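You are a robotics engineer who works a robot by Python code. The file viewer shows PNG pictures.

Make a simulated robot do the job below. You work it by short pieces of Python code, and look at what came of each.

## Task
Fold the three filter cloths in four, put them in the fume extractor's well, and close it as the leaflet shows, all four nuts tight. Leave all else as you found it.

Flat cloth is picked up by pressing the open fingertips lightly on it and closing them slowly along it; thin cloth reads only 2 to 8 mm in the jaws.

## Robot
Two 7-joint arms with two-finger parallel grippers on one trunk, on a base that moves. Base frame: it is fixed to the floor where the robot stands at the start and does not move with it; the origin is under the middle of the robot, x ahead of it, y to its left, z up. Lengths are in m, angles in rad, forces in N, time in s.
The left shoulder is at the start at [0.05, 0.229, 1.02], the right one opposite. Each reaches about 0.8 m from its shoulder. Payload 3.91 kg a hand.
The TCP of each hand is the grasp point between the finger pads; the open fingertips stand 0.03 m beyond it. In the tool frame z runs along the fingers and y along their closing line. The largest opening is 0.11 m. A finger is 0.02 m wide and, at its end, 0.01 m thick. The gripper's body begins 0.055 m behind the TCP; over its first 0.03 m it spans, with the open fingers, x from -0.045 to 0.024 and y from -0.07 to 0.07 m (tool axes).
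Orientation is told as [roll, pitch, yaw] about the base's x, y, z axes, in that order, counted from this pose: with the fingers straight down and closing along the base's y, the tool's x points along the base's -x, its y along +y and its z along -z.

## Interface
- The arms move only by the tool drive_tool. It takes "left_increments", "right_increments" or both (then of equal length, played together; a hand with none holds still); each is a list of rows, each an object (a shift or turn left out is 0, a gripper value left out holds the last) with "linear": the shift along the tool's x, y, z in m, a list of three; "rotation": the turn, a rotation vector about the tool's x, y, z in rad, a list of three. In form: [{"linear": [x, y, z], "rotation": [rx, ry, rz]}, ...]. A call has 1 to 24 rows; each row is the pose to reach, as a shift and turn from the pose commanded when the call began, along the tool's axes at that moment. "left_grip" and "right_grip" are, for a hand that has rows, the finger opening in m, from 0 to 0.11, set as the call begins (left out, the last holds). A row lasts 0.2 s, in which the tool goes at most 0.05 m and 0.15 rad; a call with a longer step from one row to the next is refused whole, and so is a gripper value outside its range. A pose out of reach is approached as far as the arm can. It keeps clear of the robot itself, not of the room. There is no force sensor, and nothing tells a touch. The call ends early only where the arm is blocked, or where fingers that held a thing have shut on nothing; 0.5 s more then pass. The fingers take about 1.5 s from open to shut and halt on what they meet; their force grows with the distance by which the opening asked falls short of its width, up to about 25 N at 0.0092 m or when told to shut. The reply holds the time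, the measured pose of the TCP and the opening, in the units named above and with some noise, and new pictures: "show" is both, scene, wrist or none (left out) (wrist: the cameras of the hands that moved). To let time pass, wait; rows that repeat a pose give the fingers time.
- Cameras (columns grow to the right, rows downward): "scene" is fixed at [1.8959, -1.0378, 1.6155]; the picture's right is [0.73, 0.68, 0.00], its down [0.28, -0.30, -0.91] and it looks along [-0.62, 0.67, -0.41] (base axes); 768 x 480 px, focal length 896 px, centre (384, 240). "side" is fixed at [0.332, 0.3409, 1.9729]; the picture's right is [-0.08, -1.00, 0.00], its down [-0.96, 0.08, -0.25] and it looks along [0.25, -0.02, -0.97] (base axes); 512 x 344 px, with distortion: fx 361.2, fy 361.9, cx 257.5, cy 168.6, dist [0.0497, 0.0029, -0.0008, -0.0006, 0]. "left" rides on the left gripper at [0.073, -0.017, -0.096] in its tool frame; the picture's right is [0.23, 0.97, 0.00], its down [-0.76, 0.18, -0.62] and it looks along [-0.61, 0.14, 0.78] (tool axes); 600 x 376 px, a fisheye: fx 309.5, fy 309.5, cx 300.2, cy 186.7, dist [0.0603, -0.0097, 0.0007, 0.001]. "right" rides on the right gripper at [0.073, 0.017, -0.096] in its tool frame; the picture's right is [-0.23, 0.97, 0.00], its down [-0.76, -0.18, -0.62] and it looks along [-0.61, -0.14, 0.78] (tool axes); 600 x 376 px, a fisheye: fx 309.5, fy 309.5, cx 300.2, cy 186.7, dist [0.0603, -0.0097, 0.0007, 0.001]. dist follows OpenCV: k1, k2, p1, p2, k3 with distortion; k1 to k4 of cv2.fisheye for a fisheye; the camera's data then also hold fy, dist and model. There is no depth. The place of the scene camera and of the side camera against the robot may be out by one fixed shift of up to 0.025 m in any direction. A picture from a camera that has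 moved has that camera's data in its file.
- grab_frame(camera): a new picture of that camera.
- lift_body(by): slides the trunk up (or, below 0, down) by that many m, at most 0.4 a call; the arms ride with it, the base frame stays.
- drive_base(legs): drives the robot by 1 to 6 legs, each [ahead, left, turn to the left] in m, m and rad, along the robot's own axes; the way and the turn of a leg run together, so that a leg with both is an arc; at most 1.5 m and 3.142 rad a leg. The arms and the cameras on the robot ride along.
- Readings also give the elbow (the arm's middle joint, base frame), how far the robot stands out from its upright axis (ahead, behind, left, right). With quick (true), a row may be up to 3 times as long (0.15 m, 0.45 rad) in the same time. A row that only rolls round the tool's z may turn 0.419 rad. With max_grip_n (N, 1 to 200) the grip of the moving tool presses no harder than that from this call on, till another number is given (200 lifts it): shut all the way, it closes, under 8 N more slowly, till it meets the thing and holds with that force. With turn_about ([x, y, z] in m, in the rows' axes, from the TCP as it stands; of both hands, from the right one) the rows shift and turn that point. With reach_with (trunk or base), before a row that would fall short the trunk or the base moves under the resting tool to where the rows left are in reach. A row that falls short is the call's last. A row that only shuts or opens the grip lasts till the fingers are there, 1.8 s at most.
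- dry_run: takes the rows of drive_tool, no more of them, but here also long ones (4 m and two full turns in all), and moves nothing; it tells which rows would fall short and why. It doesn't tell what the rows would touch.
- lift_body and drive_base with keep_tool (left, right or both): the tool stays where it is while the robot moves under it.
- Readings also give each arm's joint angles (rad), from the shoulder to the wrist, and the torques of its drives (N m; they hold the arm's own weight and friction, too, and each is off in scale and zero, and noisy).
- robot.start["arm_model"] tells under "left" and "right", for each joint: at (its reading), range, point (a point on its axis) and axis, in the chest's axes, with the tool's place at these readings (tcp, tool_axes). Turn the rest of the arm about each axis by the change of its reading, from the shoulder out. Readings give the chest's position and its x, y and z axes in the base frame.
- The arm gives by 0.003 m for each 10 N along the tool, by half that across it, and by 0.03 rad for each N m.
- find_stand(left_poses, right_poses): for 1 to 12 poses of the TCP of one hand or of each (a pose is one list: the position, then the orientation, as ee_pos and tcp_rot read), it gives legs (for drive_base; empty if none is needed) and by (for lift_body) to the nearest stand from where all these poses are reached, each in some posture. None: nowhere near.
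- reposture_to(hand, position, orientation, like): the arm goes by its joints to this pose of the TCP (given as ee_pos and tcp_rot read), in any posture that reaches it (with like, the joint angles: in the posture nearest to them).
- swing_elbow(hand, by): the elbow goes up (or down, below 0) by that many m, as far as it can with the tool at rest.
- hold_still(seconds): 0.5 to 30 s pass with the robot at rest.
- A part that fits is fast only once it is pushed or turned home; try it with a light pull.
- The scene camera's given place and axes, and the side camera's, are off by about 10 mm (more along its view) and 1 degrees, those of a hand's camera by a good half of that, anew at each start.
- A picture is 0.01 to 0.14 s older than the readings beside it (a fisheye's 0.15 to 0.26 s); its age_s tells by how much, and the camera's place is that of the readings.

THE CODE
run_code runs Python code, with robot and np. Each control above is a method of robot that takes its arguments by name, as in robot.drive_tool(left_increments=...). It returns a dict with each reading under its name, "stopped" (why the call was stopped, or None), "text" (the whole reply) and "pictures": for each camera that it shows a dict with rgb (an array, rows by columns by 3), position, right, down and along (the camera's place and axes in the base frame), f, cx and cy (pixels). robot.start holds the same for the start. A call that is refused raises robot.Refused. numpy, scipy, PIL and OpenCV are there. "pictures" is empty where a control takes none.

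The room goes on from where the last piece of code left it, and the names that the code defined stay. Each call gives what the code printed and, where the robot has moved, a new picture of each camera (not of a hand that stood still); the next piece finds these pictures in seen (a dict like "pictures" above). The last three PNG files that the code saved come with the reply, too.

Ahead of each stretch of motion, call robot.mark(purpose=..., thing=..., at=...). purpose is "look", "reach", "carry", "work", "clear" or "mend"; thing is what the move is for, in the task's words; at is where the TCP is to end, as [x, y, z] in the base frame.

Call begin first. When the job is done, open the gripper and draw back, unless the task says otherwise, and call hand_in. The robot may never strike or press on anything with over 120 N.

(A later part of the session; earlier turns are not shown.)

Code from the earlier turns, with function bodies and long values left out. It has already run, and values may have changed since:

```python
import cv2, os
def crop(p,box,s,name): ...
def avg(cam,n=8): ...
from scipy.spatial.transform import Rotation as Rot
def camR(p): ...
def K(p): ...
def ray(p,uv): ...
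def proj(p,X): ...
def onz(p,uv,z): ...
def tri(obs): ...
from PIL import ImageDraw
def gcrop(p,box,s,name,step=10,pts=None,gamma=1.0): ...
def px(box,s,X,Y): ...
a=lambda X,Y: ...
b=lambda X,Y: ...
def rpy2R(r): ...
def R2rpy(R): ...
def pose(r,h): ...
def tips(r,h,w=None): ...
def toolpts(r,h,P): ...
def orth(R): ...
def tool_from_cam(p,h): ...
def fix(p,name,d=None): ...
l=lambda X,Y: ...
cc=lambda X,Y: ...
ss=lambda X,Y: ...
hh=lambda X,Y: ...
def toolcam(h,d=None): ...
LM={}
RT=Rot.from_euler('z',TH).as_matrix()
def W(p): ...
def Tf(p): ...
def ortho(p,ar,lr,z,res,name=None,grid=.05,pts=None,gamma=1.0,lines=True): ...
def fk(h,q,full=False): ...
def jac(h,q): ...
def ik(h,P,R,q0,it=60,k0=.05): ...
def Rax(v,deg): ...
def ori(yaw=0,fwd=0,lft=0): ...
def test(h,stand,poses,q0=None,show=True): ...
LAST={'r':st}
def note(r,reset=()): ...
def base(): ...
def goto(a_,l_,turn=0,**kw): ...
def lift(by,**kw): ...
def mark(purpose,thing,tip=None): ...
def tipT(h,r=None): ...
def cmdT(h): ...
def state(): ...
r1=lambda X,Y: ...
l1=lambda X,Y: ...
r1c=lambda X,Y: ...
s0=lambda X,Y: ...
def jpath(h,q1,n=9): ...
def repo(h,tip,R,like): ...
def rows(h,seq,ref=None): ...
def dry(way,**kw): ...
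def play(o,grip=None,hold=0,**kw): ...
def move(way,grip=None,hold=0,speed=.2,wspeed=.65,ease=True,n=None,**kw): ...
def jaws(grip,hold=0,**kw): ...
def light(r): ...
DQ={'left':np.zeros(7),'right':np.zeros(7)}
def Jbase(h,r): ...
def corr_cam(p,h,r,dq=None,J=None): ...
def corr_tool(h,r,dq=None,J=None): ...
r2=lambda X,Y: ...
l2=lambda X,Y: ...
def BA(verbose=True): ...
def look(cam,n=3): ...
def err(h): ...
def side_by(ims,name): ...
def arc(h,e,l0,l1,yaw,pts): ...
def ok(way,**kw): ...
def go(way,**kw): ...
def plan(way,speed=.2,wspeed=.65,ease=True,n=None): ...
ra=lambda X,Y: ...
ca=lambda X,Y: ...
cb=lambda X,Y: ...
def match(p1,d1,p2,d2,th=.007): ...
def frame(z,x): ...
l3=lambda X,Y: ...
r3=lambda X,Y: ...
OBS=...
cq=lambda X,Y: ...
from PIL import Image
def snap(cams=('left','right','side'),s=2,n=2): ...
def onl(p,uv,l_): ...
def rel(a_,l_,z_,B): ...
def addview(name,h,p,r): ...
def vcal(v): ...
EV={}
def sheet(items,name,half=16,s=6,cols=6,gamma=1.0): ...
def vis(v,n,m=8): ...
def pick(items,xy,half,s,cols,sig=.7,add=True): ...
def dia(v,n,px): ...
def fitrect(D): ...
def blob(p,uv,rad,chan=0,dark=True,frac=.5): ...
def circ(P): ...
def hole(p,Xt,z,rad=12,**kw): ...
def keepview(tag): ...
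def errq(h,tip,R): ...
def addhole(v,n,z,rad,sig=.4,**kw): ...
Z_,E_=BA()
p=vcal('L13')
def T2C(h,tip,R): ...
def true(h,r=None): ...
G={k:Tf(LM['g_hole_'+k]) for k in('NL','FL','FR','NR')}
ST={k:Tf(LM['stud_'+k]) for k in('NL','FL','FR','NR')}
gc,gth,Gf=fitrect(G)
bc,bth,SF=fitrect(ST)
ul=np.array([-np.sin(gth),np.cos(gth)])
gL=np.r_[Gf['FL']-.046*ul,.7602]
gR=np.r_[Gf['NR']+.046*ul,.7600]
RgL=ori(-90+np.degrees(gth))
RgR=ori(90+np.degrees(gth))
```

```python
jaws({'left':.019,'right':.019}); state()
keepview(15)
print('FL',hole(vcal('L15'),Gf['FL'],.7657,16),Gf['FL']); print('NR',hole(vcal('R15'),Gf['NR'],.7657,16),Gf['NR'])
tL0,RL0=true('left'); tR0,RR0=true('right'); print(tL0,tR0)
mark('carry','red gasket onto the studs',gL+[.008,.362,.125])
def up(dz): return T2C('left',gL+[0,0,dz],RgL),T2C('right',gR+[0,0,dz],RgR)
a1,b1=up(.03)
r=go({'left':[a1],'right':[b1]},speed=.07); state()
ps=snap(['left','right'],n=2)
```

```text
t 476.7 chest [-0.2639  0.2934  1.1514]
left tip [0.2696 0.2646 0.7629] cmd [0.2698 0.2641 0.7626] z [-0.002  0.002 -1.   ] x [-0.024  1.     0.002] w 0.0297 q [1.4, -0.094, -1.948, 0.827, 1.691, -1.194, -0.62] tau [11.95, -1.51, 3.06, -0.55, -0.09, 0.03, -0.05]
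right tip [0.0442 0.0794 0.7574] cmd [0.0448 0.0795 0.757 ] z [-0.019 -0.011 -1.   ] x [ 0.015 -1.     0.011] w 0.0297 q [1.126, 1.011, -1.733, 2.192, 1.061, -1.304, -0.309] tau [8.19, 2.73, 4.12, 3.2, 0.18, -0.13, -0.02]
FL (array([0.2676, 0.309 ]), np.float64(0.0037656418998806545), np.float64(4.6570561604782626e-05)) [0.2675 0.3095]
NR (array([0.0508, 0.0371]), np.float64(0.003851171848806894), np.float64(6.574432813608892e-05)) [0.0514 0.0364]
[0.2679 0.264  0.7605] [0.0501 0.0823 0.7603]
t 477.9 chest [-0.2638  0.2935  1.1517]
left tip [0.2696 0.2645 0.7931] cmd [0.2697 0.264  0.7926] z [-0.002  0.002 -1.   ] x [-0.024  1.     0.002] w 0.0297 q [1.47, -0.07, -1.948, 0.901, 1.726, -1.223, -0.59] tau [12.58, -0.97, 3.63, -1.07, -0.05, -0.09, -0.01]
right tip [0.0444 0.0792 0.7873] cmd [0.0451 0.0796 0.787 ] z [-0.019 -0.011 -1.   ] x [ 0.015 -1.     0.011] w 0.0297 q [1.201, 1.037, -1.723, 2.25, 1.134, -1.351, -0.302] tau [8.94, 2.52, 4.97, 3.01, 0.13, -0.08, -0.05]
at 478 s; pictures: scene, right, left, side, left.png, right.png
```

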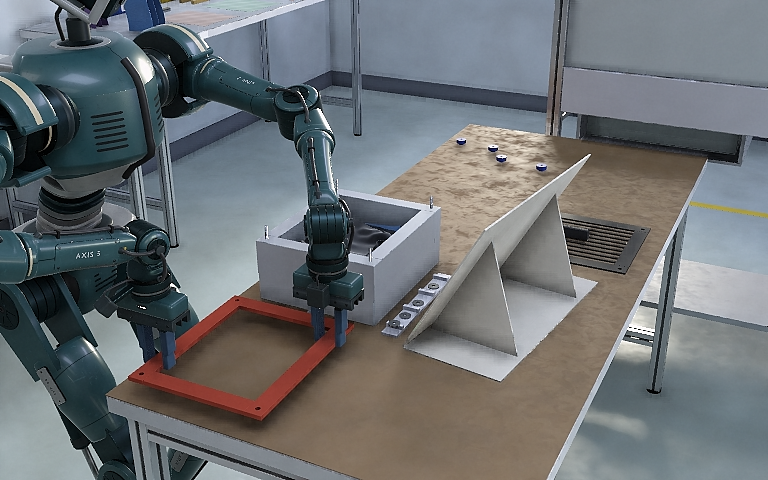

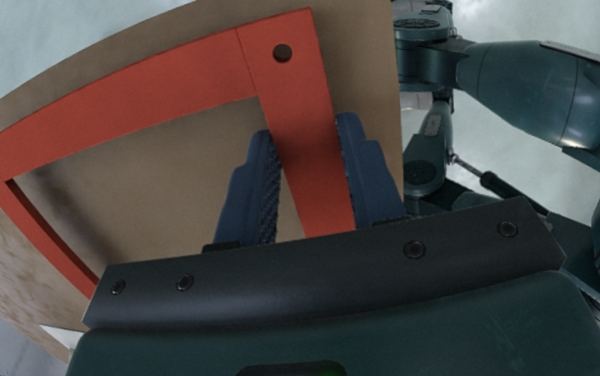

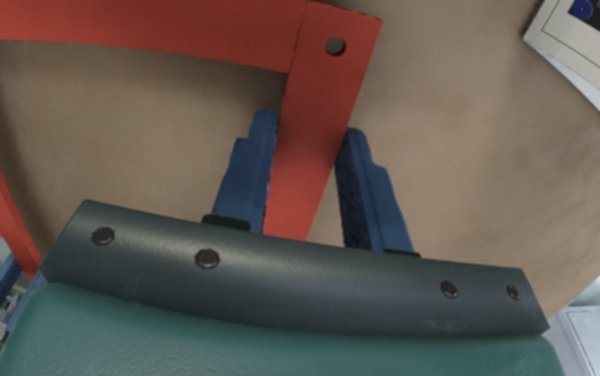

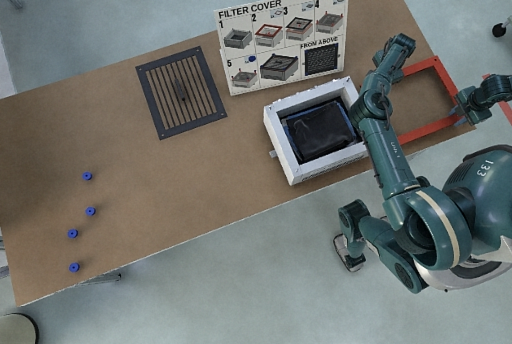

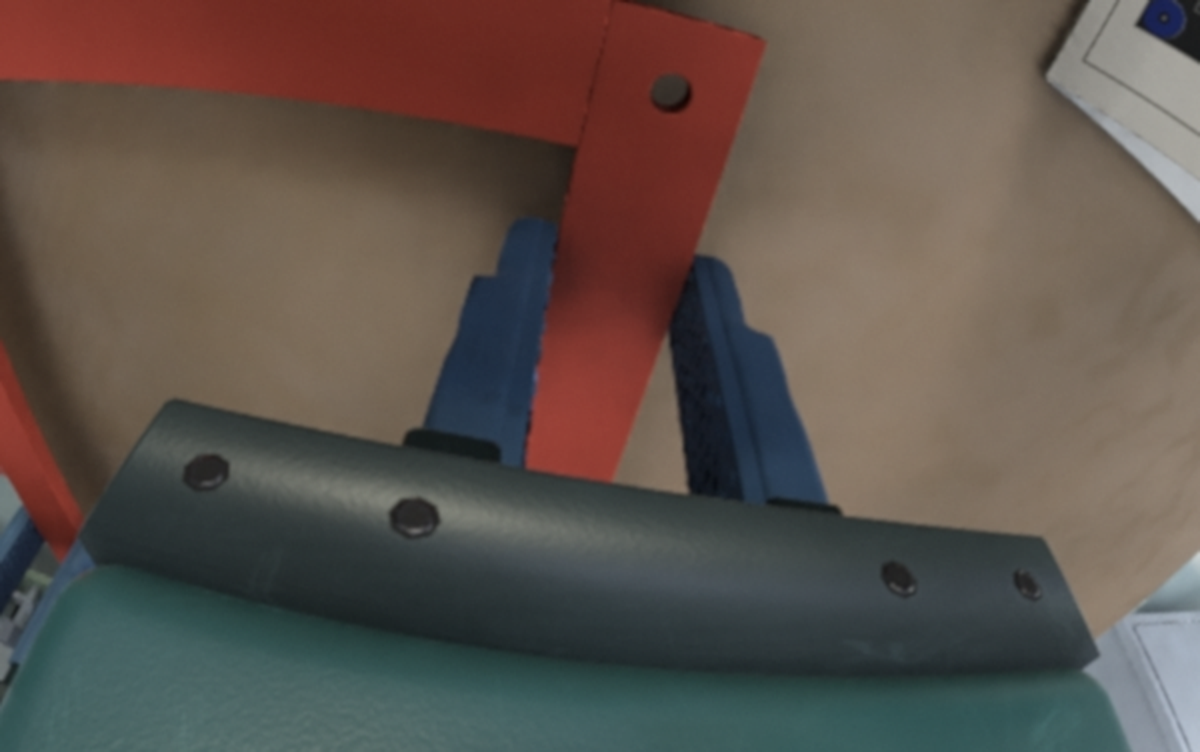

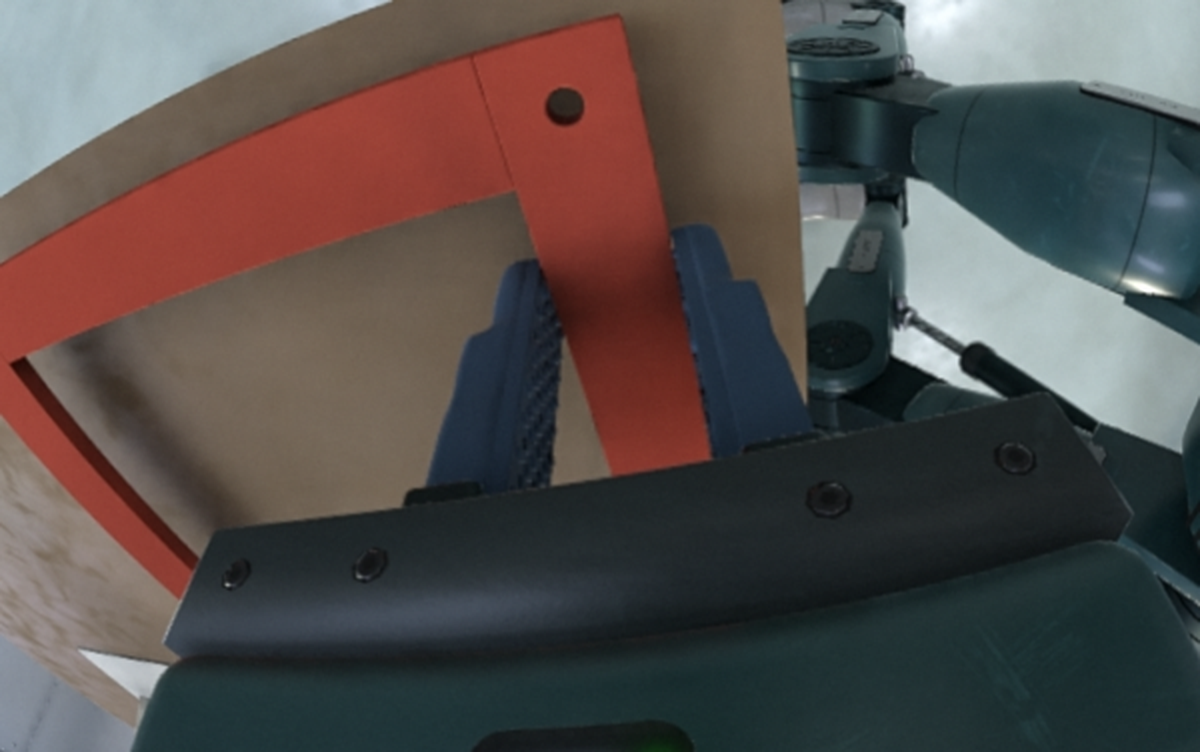

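```python
a1,b1=up(.10); a2,b2=up(.178)
r=go({'left':[a1,a2],'right':[b1,b2]},speed=.16)
goto(-.2639+.007,.2934+.362)
hFL=np.array([.2676,.3090,.7657]); hNR=np.array([.0508,.0371,.7657])
gc1=(hFL+hNR)[:2]/2; d_=hFL-hNR; gth1=np.arctan2(d_[1],d_[0])-np.arctan2(.27,.22); print(gc1,gth1,np.linalg.norm(d_),np.hypot(.22,.27))
def place(c,th,zb):
    Rz=Rax([0,0,1],np.degrees(th-gth1)); o={}
    for h,g,R in(('left',gL,RgL),('right',gR,RgR)):
        p=Rz@(g-np.r_[gc1,0])+np.r_[c,zb-.7595]; o[h]=T2C(h,p,Rz@R)
    return o
o=place(bc,bth,.9135)
r=go({h:[o[h]] for h in o},speed=.06); state()
keepview(16)
ps=snap(['left','right'],n=2)
```

```text
base [-0.2573  0.6588  1.1519] head 0.0007
[0.1592 0.1731] 0.010585110266514541 0.34775257008396065 0.34828149534535996
t 484.7 chest [-0.2575  0.6596  1.152 ]
left tip [0.2778 0.6264 0.9169] cmd [0.2774 0.6251 0.9169] z [-0.002 -0.    -1.   ] x [-0.012  1.     0.   ] w 0.0297 q [1.677, -0.012, -1.824, 1.018, 1.798, -1.414, -0.56] tau [11.94, -0.91, 4.09, -0.92, 0.14, 0.18, 0.0]
right tip [0.0529 0.4435 0.9108] cmd [0.0529 0.4431 0.9108] z [-0.021 -0.014 -1.   ] x [ 0.005 -1.     0.014] w 0.0297 q [1.442, 1.091, -1.517, 2.374, 1.501, -1.592, -0.293] tau [9.08, -0.3, 5.58, 0.88, 0.19, 0.34, -0.25]
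at 485 s; pictures: scene, right, left, side, left.png, right.png
```

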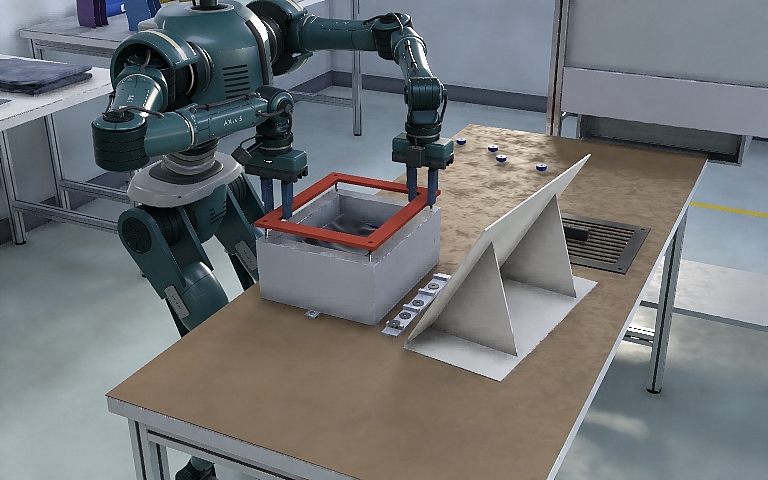

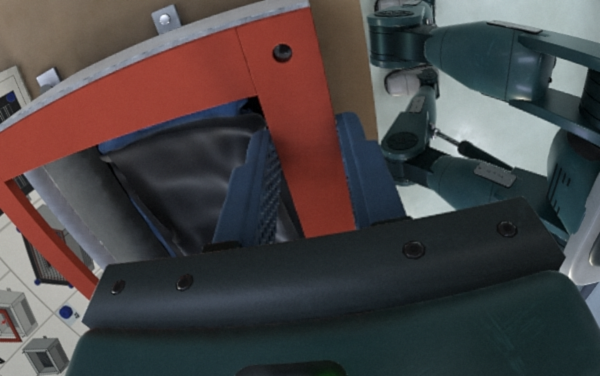

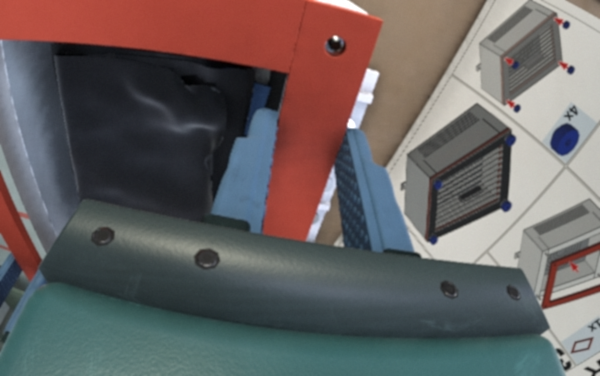

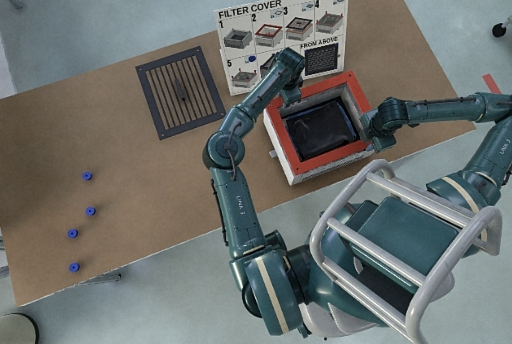

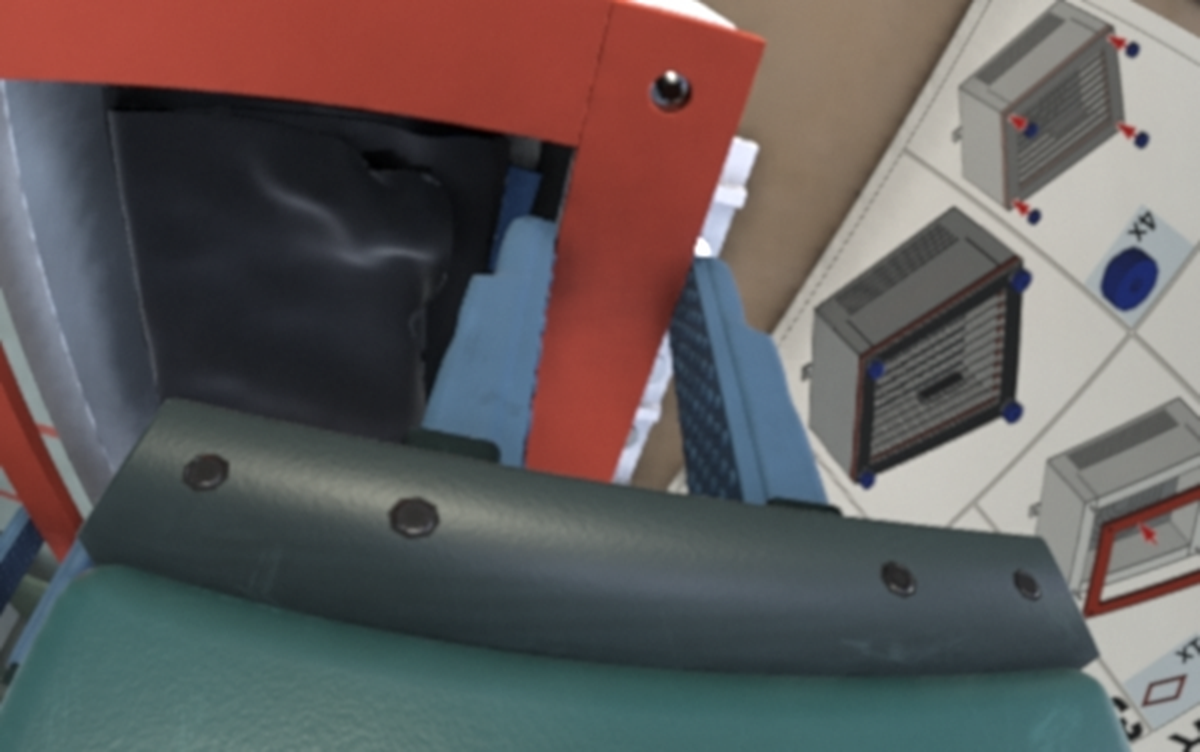

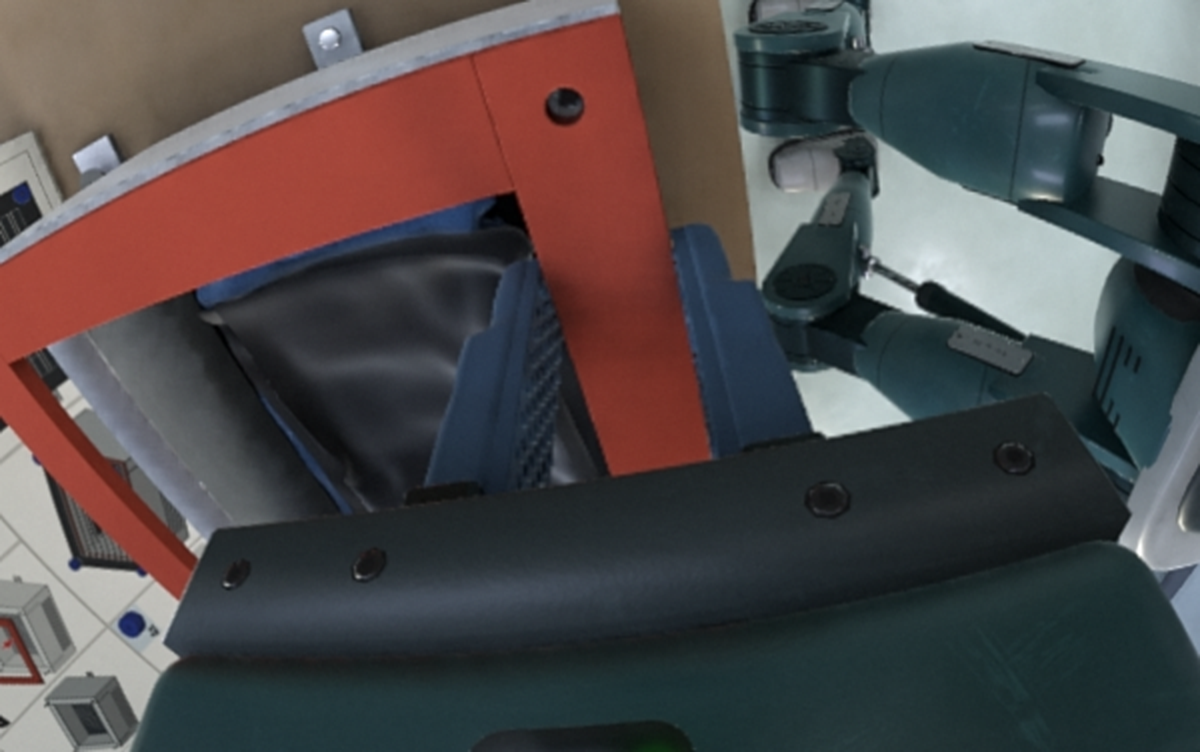

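```python
def ring(c,r_,z,n=24): t=np.linspace(0,2*np.pi,n,endpoint=False); return W(np.c_[c[0]+r_*np.cos(t),c[1]+r_*np.sin(t),np.full(n,z)])
def zoom(p,u,half,s,rings=(),gamma=.7):
    c=np.round(u).astype(int); box=(c[0]-half,c[1]-half,c[0]+half,c[1]+half)
    a=(255*(p['rgb']/255.)**gamma).astype(np.uint8); im=Image.fromarray(a).crop(box).resize((2*half*s,2*half*s),Image.BICUBIC); d=ImageDraw.Draw(im)
    for X,col in rings:
        for q in np.atleast_2d(proj(p,X)):
            x=(q[0]-box[0]+.5)*s; y=(q[1]-box[1]+.5)*s; d.ellipse([x-1,y-1,x+1,y+1],fill=col)
    return im
ims=[]
for v,k in(('L16','FL'),('R16','NR')):
    p=vcal(v); c,r_,s_=hole(p,SF[k],.9197,16,chan=0,frac=.8)
    a=p['rgb'].astype(float); q=dict(p); q['rgb']=np.dstack([np.clip(255*(a[:,:,0]-a[:,:,2])/(a[:,:,0]+30),0,255)]*3).astype(np.uint8)
    print(k,c,r_,s_,SF[k])
    u=proj(p,W([*SF[k],.915]))
    ims.append(zoom(p,u,16,18,[(ring(SF[k],.0037,.9197),(0,255,0)),(ring(SF[k],.002,.910),(0,255,255))]))
side_by(ims,'z.png')
```

```text
FL [0.2769 0.6708] 0.003906761074409049 0.00047702247216025194 [0.2764 0.6704]
NR [0.0572 0.4011] 0.0042055117581973845 8.11250269460938e-05 [0.0566 0.4002]
at 485 s; pictures: z.png
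```

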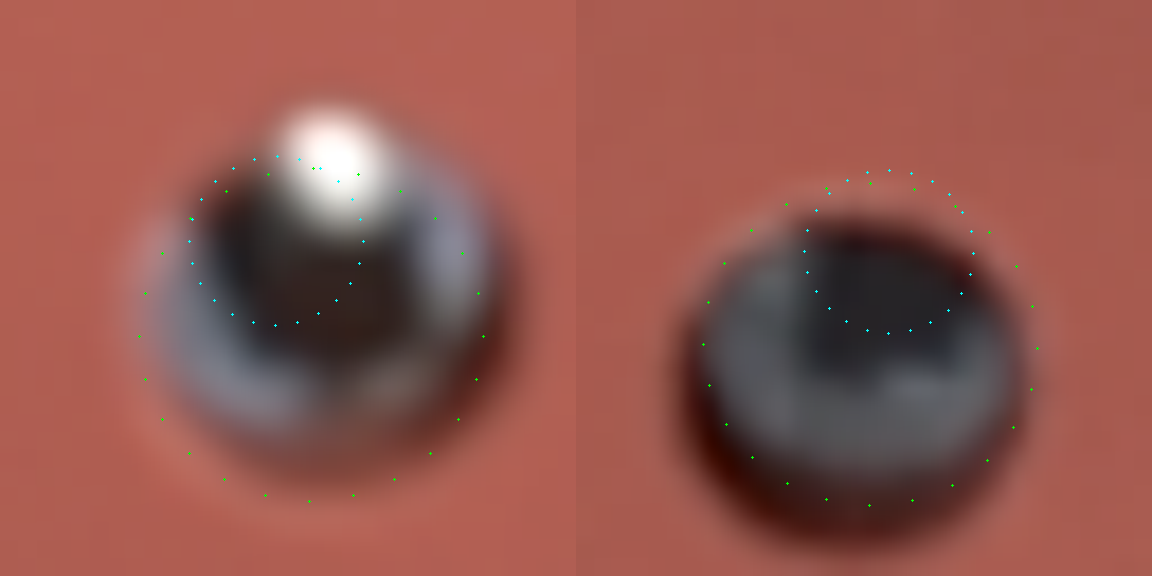

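```python
pL_=vcal('L16'); pR_=vcal('R16')
def seg(p0,p1,z,n=30): return W(np.c_[np.linspace(p0[0],p1[0],n),np.linspace(p0[1],p1[1],n),np.full(n,z)])
aN,aF,lR,lL=bc[0]-.125,bc[0]+.125,bc[1]-.15,bc[1]+.15
for n in LM:
    if n.startswith('box'): print(n,Tf(LM[n]).round(4))
print(aN,aF,lR,lL)
box=[(seg((aN,lR),(aF,lR),.883,80),(0,255,0)),(seg((aN,lL),(aF,lL),.883,80),(0,255,0)),(seg((aF,lR),(aF,lL),.883,100),(0,255,0)),(seg((aN,lR),(aN,lL),.883,100),(0,255,0))]
gk=[(seg((aN,lR),(aF,lR),.9197,80),(0,255,255)),(seg((aN,lL),(aF,lL),.9197,80),(0,255,255)),(seg((aF,lR),(aF,lL),.9197,100),(0,255,255)),(seg((aN,lR),(aN,lL),.9197,100),(0,255,255))]
side_by([zoom(pL_,(345,45),45,7,box+gk,1),zoom(pR_,(280,45),45,7,box+gk,1)],'z.png')
p8=avg('left',10); p8=fix(corr_cam(p8,'left',LAST['r']),'left')
side_by([zoom(p8,(335,45),14,18,(),.45),zoom(p8,(335,45),14,18,(),1.0)],'z2.png')
```

```text
box_in_FL [0.2622 0.6548 0.883 ]
box_in_NL [0.0726 0.6546 0.8832]
box_in_NR [0.0734 0.4175 0.8831]
box_top_FL [0.293  0.6841 0.8829]
box_top_FR [0.2915 0.3854 0.8833]
box_top_NR [0.043  0.3856 0.8829]
box_bot_FL [0.2921 0.6816 0.7591]
box_bot_NL [0.0434 0.6844 0.7593]
box_in_FR [0.2621 0.4159 0.883 ]
0.041463558088235763 0.29146355808823576 0.38528398992356194 0.685283989923562
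at 485 s; pictures: z.png, z2.png
```

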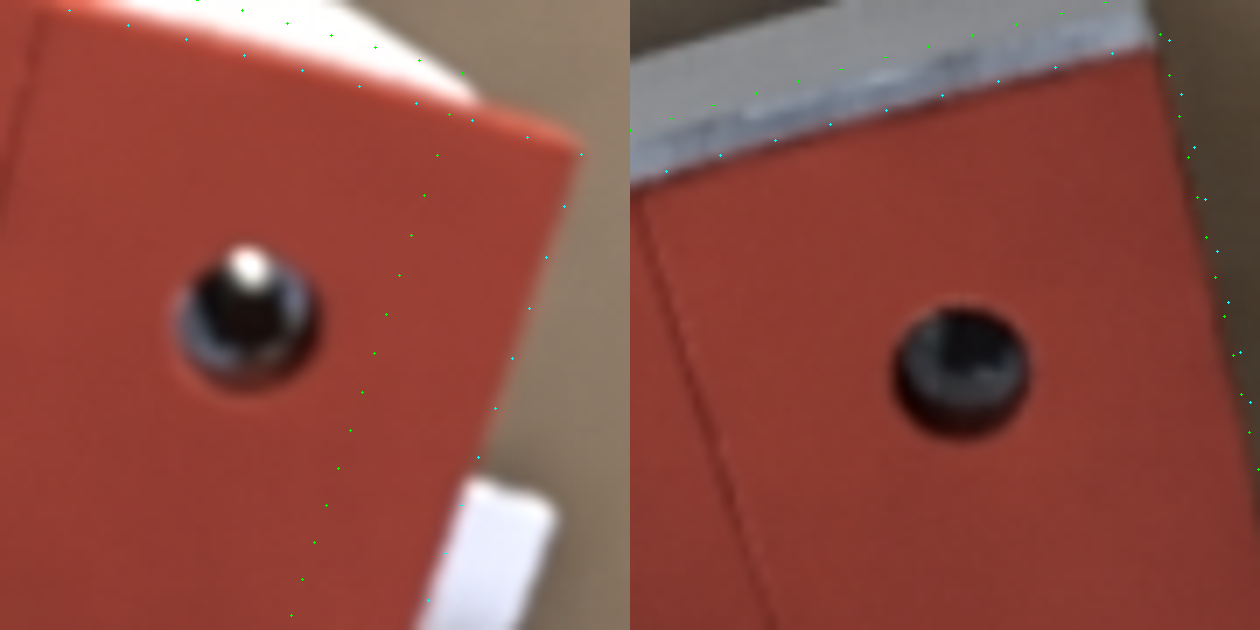

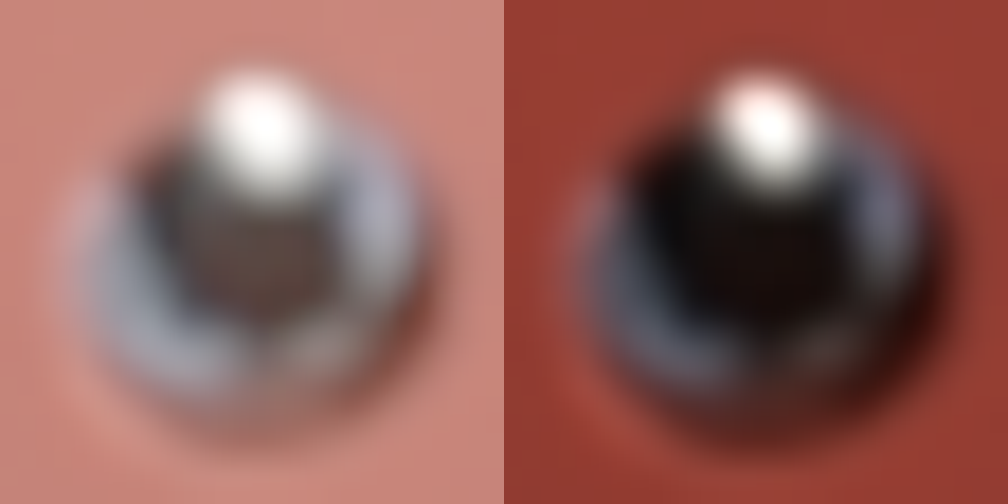

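```python
c2=bc+[.0003,-.0005]; th2=bth-.005
o1=place(c2,th2,.9118); o2=place(c2,th2,.9045)
r=go({h:[o1[h],o2[h]] for h in o1},speed=[.006,.015]); state()
keepview(17)
side_by([zoom(vcal('L17'),(335,45),30,10,(),.8),zoom(vcal('R17'),(282,52),30,10,(),.8)],'z.png')
```

```text
t 486.2 chest [-0.2573  0.6597  1.1519]
left tip [0.2785 0.6254 0.9069] cmd [0.2781 0.6241 0.9078] z [-0.002 -0.    -1.   ] x [-0.009  1.     0.   ] w 0.0297 q [1.658, -0.019, -1.827, 1.007, 1.787, -1.403, -0.567] tau [12.85, -0.48, 4.05, -0.7, 0.14, 0.22, 0.11]
right tip [0.0524 0.4437 0.9013] cmd [0.0526 0.4431 0.9018] z [-0.021 -0.014 -1.   ] x [-0.001 -1.     0.014] w 0.0297 q [1.419, 1.091, -1.531, 2.37, 1.471, -1.576, -0.288] tau [8.49, 1.0, 5.17, 1.5, 0.05, 0.33, -0.22]
at 486 s; pictures: scene, right, left, side, z.png
```

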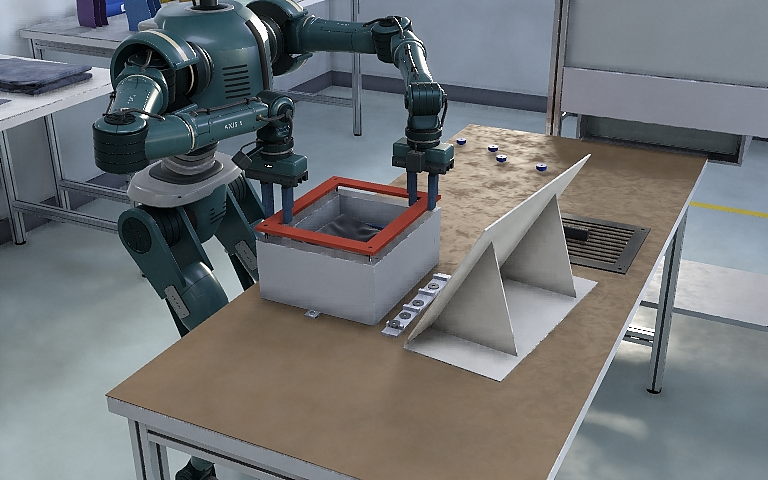

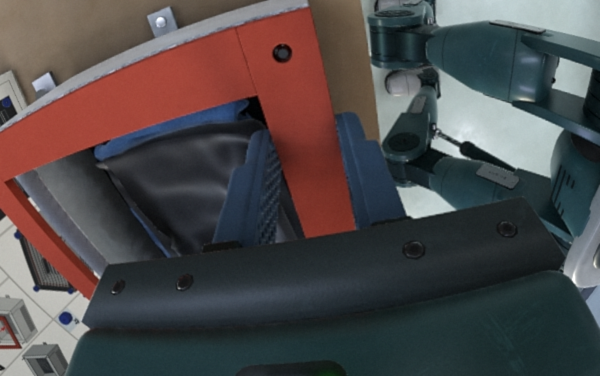

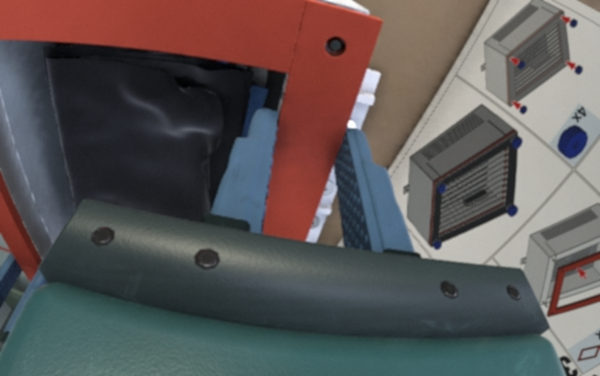

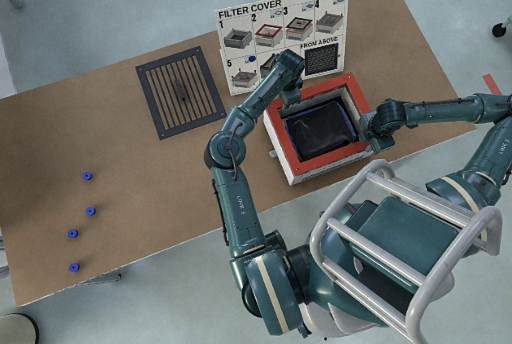

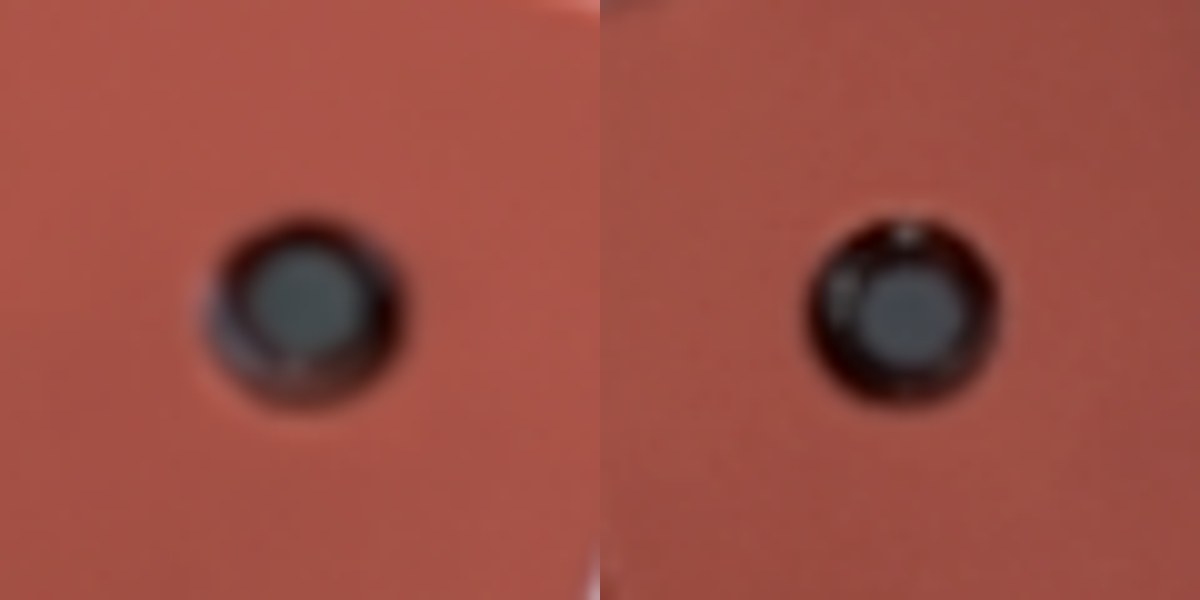

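```python
o3=place(c2,th2,.8838)
r=go({h:[o3[h]] for h in o3},speed=.03); state()
keepview(18)
gcrop(look('scene',3),(240,130,460,330),5,'sc.png',20)
```

```text
t 487.6 chest [-0.2579  0.6597  1.1521]
left tip [0.2787 0.6251 0.8883] cmd [0.2782 0.6241 0.8871] z [-0.     0.002 -1.   ] x [-0.009  1.     0.002] w 0.0297 q [1.621, -0.028, -1.836, 0.991, 1.763, -1.379, -0.571] tau [11.29, -1.03, 3.73, -0.29, 0.25, 0.51, 0.13]
right tip [0.052  0.4435 0.8822] cmd [0.0523 0.4431 0.8812] z [-0.019 -0.012 -1.   ] x [-0.001 -1.     0.012] w 0.0297 q [1.372, 1.089, -1.559, 2.361, 1.405, -1.539, -0.293] tau [8.38, 1.04, 4.72, 2.01, 0.01, 0.29, -0.18]
at 488 s; pictures: scene, right, left, side, sc.png
```

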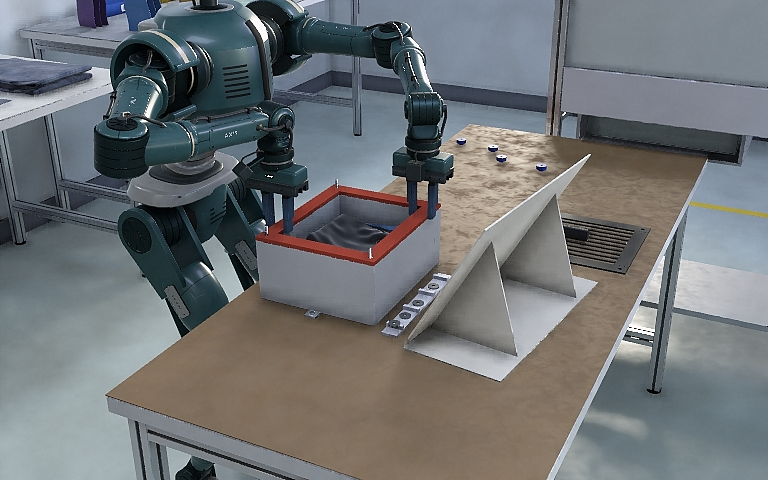

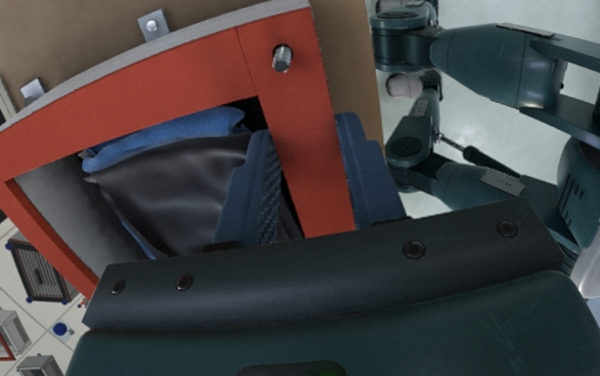

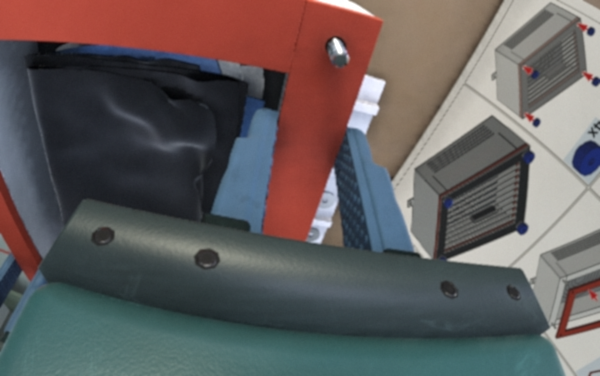

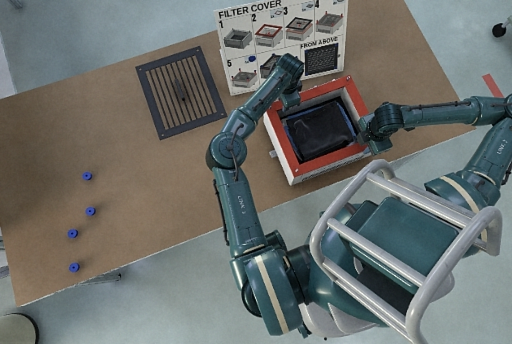

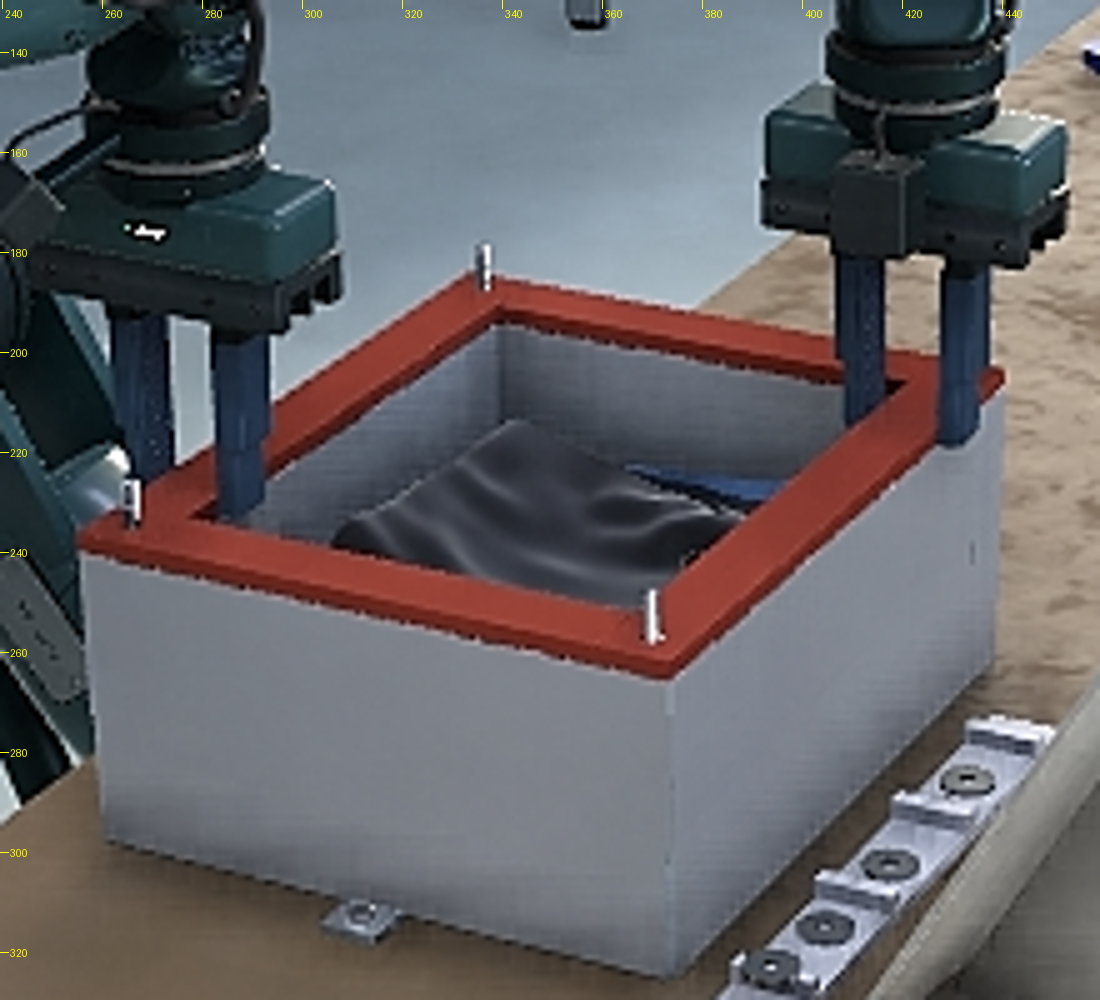

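```python
GH={k:Tf(LM[f'grille{k}_hole']) for k in('NL','FL','FR','NR')}; print(GH)
psd=look('side',6); psc=look('scene',6)
gcrop(psc,(545,200,665,285),9,'a.png',10,gamma=.6); ortho(psd,(.34,.68),(.77,1.07),.7625,.0004,'b.png',grid=.02,gamma=.6,lines=False)
side_by(['a.png','b.png'],'c.png')
qL=np.array(LAST['r']['left_joint angles'])
for st in ([-.19,.655,1.152],[-.21,.655,1.152],[-.21,.655,1.08]):
    print(st)
    for f in (0,15,25): test('left',st,[([.5055,.92,.768],ori(0,f)),([.45,.88,.95],ori(-20,f)),([.1665,.535,.90],Rax([0,0,1],-90)@ori(0,f))],qL)
```

```text
{'NL': array([0.3712, 1.0309, 0.7622]), 'FL': array([0.6406, 1.0291, 0.7624]), 'FR': array([0.639 , 0.8113, 0.7622]), 'NR': array([0.3703, 0.8114, 0.7623])}
[-0.19, 0.655, 1.152]
left [0.505 0.92  0.768] err 0.0585 [ 1.31  0.09 -1.7   0.07  1.72 -1.28 -0.02] elbow [0.16 0.89 1.07]
left [0.45 0.88 0.95] err 0.4874 [ 1.52 -0.37 -1.65  0.06  1.57 -1.69 -1.35] elbow [0.14 0.75 1.14]
left [0.166 0.535 0.9  ] err 0.5993 [ 1.38 -0.37 -1.53  0.06  1.62 -1.65 -2.97] elbow [0.14 0.75 1.1 ]
left [0.505 0.92  0.768] err 0.0024 [ 1.27  0.12 -1.36  0.13  1.36 -1.03  0.01] elbow [0.16 0.9  1.07]
left [0.45 0.88 0.95] err 0.0000 [ 1.52  0.56 -1.45  1.15  1.35 -1.43  0.25] elbow [0.13 1.03 1.14]
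left [0.166 0.535 0.9  ] err 0.0000 [ 1.45  0.09 -1.58  1.73  1.43 -1.31  0.07] elbow [0.17 0.89 1.11]
left [0.505 0.92  0.768] err 0.0000 [ 1.2   0.42 -1.44  0.73  1.19 -0.9   0.4 ] elbow [0.13 0.99 1.05]
left [0.45 0.88 0.95] err 0.0000 [ 1.47  0.66 -1.42  1.37  1.19 -1.31  0.38] elbow [0.12 1.06 1.13]
left [0.166 0.535 0.9  ] err 0.0000 [ 1.33  0.21 -1.51  1.83  1.33 -1.21  0.04] elbow [0.16 0.93 1.08]
[-0.21, 0.655, 1.152]
left [0.505 0.92  0.768] err 0.0783 [ 1.31  0.09 -1.72  0.06  1.76 -1.28 -0.03] elbow [0.14 0.89 1.07]
left [0.45 0.88 0.95] err 0.4263 [ 1.57 -0.37 -1.61  0.06  1.56 -1.65 -1.11] elbow [0.12 0.75 1.15]
left [0.166 0.535 0.9  ] err 0.5987 [ 1.5  -0.37 -1.53  0.06  1.59 -1.62 -2.97] elbow [0.12 0.75 1.13]
left [0.505 0.92  0.768] err 0.0251 [ 1.28  0.24 -1.6   0.36  1.53 -1.02  0.15] elbow [0.13 0.94 1.06]
left [0.45 0.88 0.95] err 0.0000 [ 1.55  0.49 -1.49  1.01  1.38 -1.4   0.18] elbow [0.12 1.01 1.15]
left [0.166 0.535 0.9  ] err 0.0000 [ 1.45  0.09 -1.57  1.67  1.45 -1.31  0.01] elbow [0.15 0.89 1.11]
left [0.505 0.92  0.768] err 0.0000 [ 1.22  0.29 -1.4   0.47  1.26 -0.87  0.23] elbow [0.13 0.95 1.05]
left [0.45 0.88 0.95] err 0.0000 [ 1.47  0.6  -1.41  1.26  1.19 -1.3   0.32] elbow [0.11 1.04 1.13]
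left [0.166 0.535 0.9  ] err 0.0000 [ 1.33  0.2  -1.49  1.77  1.36 -1.21 -0.03] elbow [0.14 0.93 1.08]
[-0.21, 0.655, 1.08]
left [0.505 0.92  0.768] err 0.0626 [ 1.43  0.09 -1.71  0.06  1.74 -1.39 -0.02] elbow [0.15 0.89 1.03]
left [0.45 0.88 0.95] err 0.0053 [ 1.72  0.01 -1.42  0.06  1.42 -1.72 -0.33] elbow [0.15 0.87 1.13]
left [0.166 0.535 0.9  ] err 0.5713 [ 1.73 -0.37 -1.62  0.06  1.24 -1.73 -2.71] elbow [0.12 0.75 1.12]
left [0.505 0.92  0.768] err 0.0070 [ 1.41  0.06 -1.38  0.06  1.4  -1.14 -0.06] elbow [0.15 0.88 1.03]
left [0.45 0.88 0.95] err 1.1121 [ 2.88 -0.37 -1.59  0.06  1.18 -1.63 -2.97] elbow [-0.09  0.75  1.35]
left [0.166 0.535 0.9  ] err 0.6894 [ 2.1  -0.37 -1.43  0.06  1.33 -1.71 -2.97] elbow [0.08 0.75 1.22]
left [0.505 0.92  0.768] err 0.0000 [ 1.33  0.41 -1.44  0.72  1.25 -1.02  0.36] elbow [0.12 0.99 1.01]
left [0.45 0.88 0.95] err 0.0000 [ 1.63  0.59 -1.44  1.23  1.3  -1.39  0.29] elbow [0.11 1.04 1.1 ]
left [0.166 0.535 0.9  ] err 0.0000 [ 1.52  0.2  -1.45  1.78  1.54 -1.25  0.  ] elbow [0.15 0.93 1.07]
at 488 s; pictures: a.png, b.png, c.png
```

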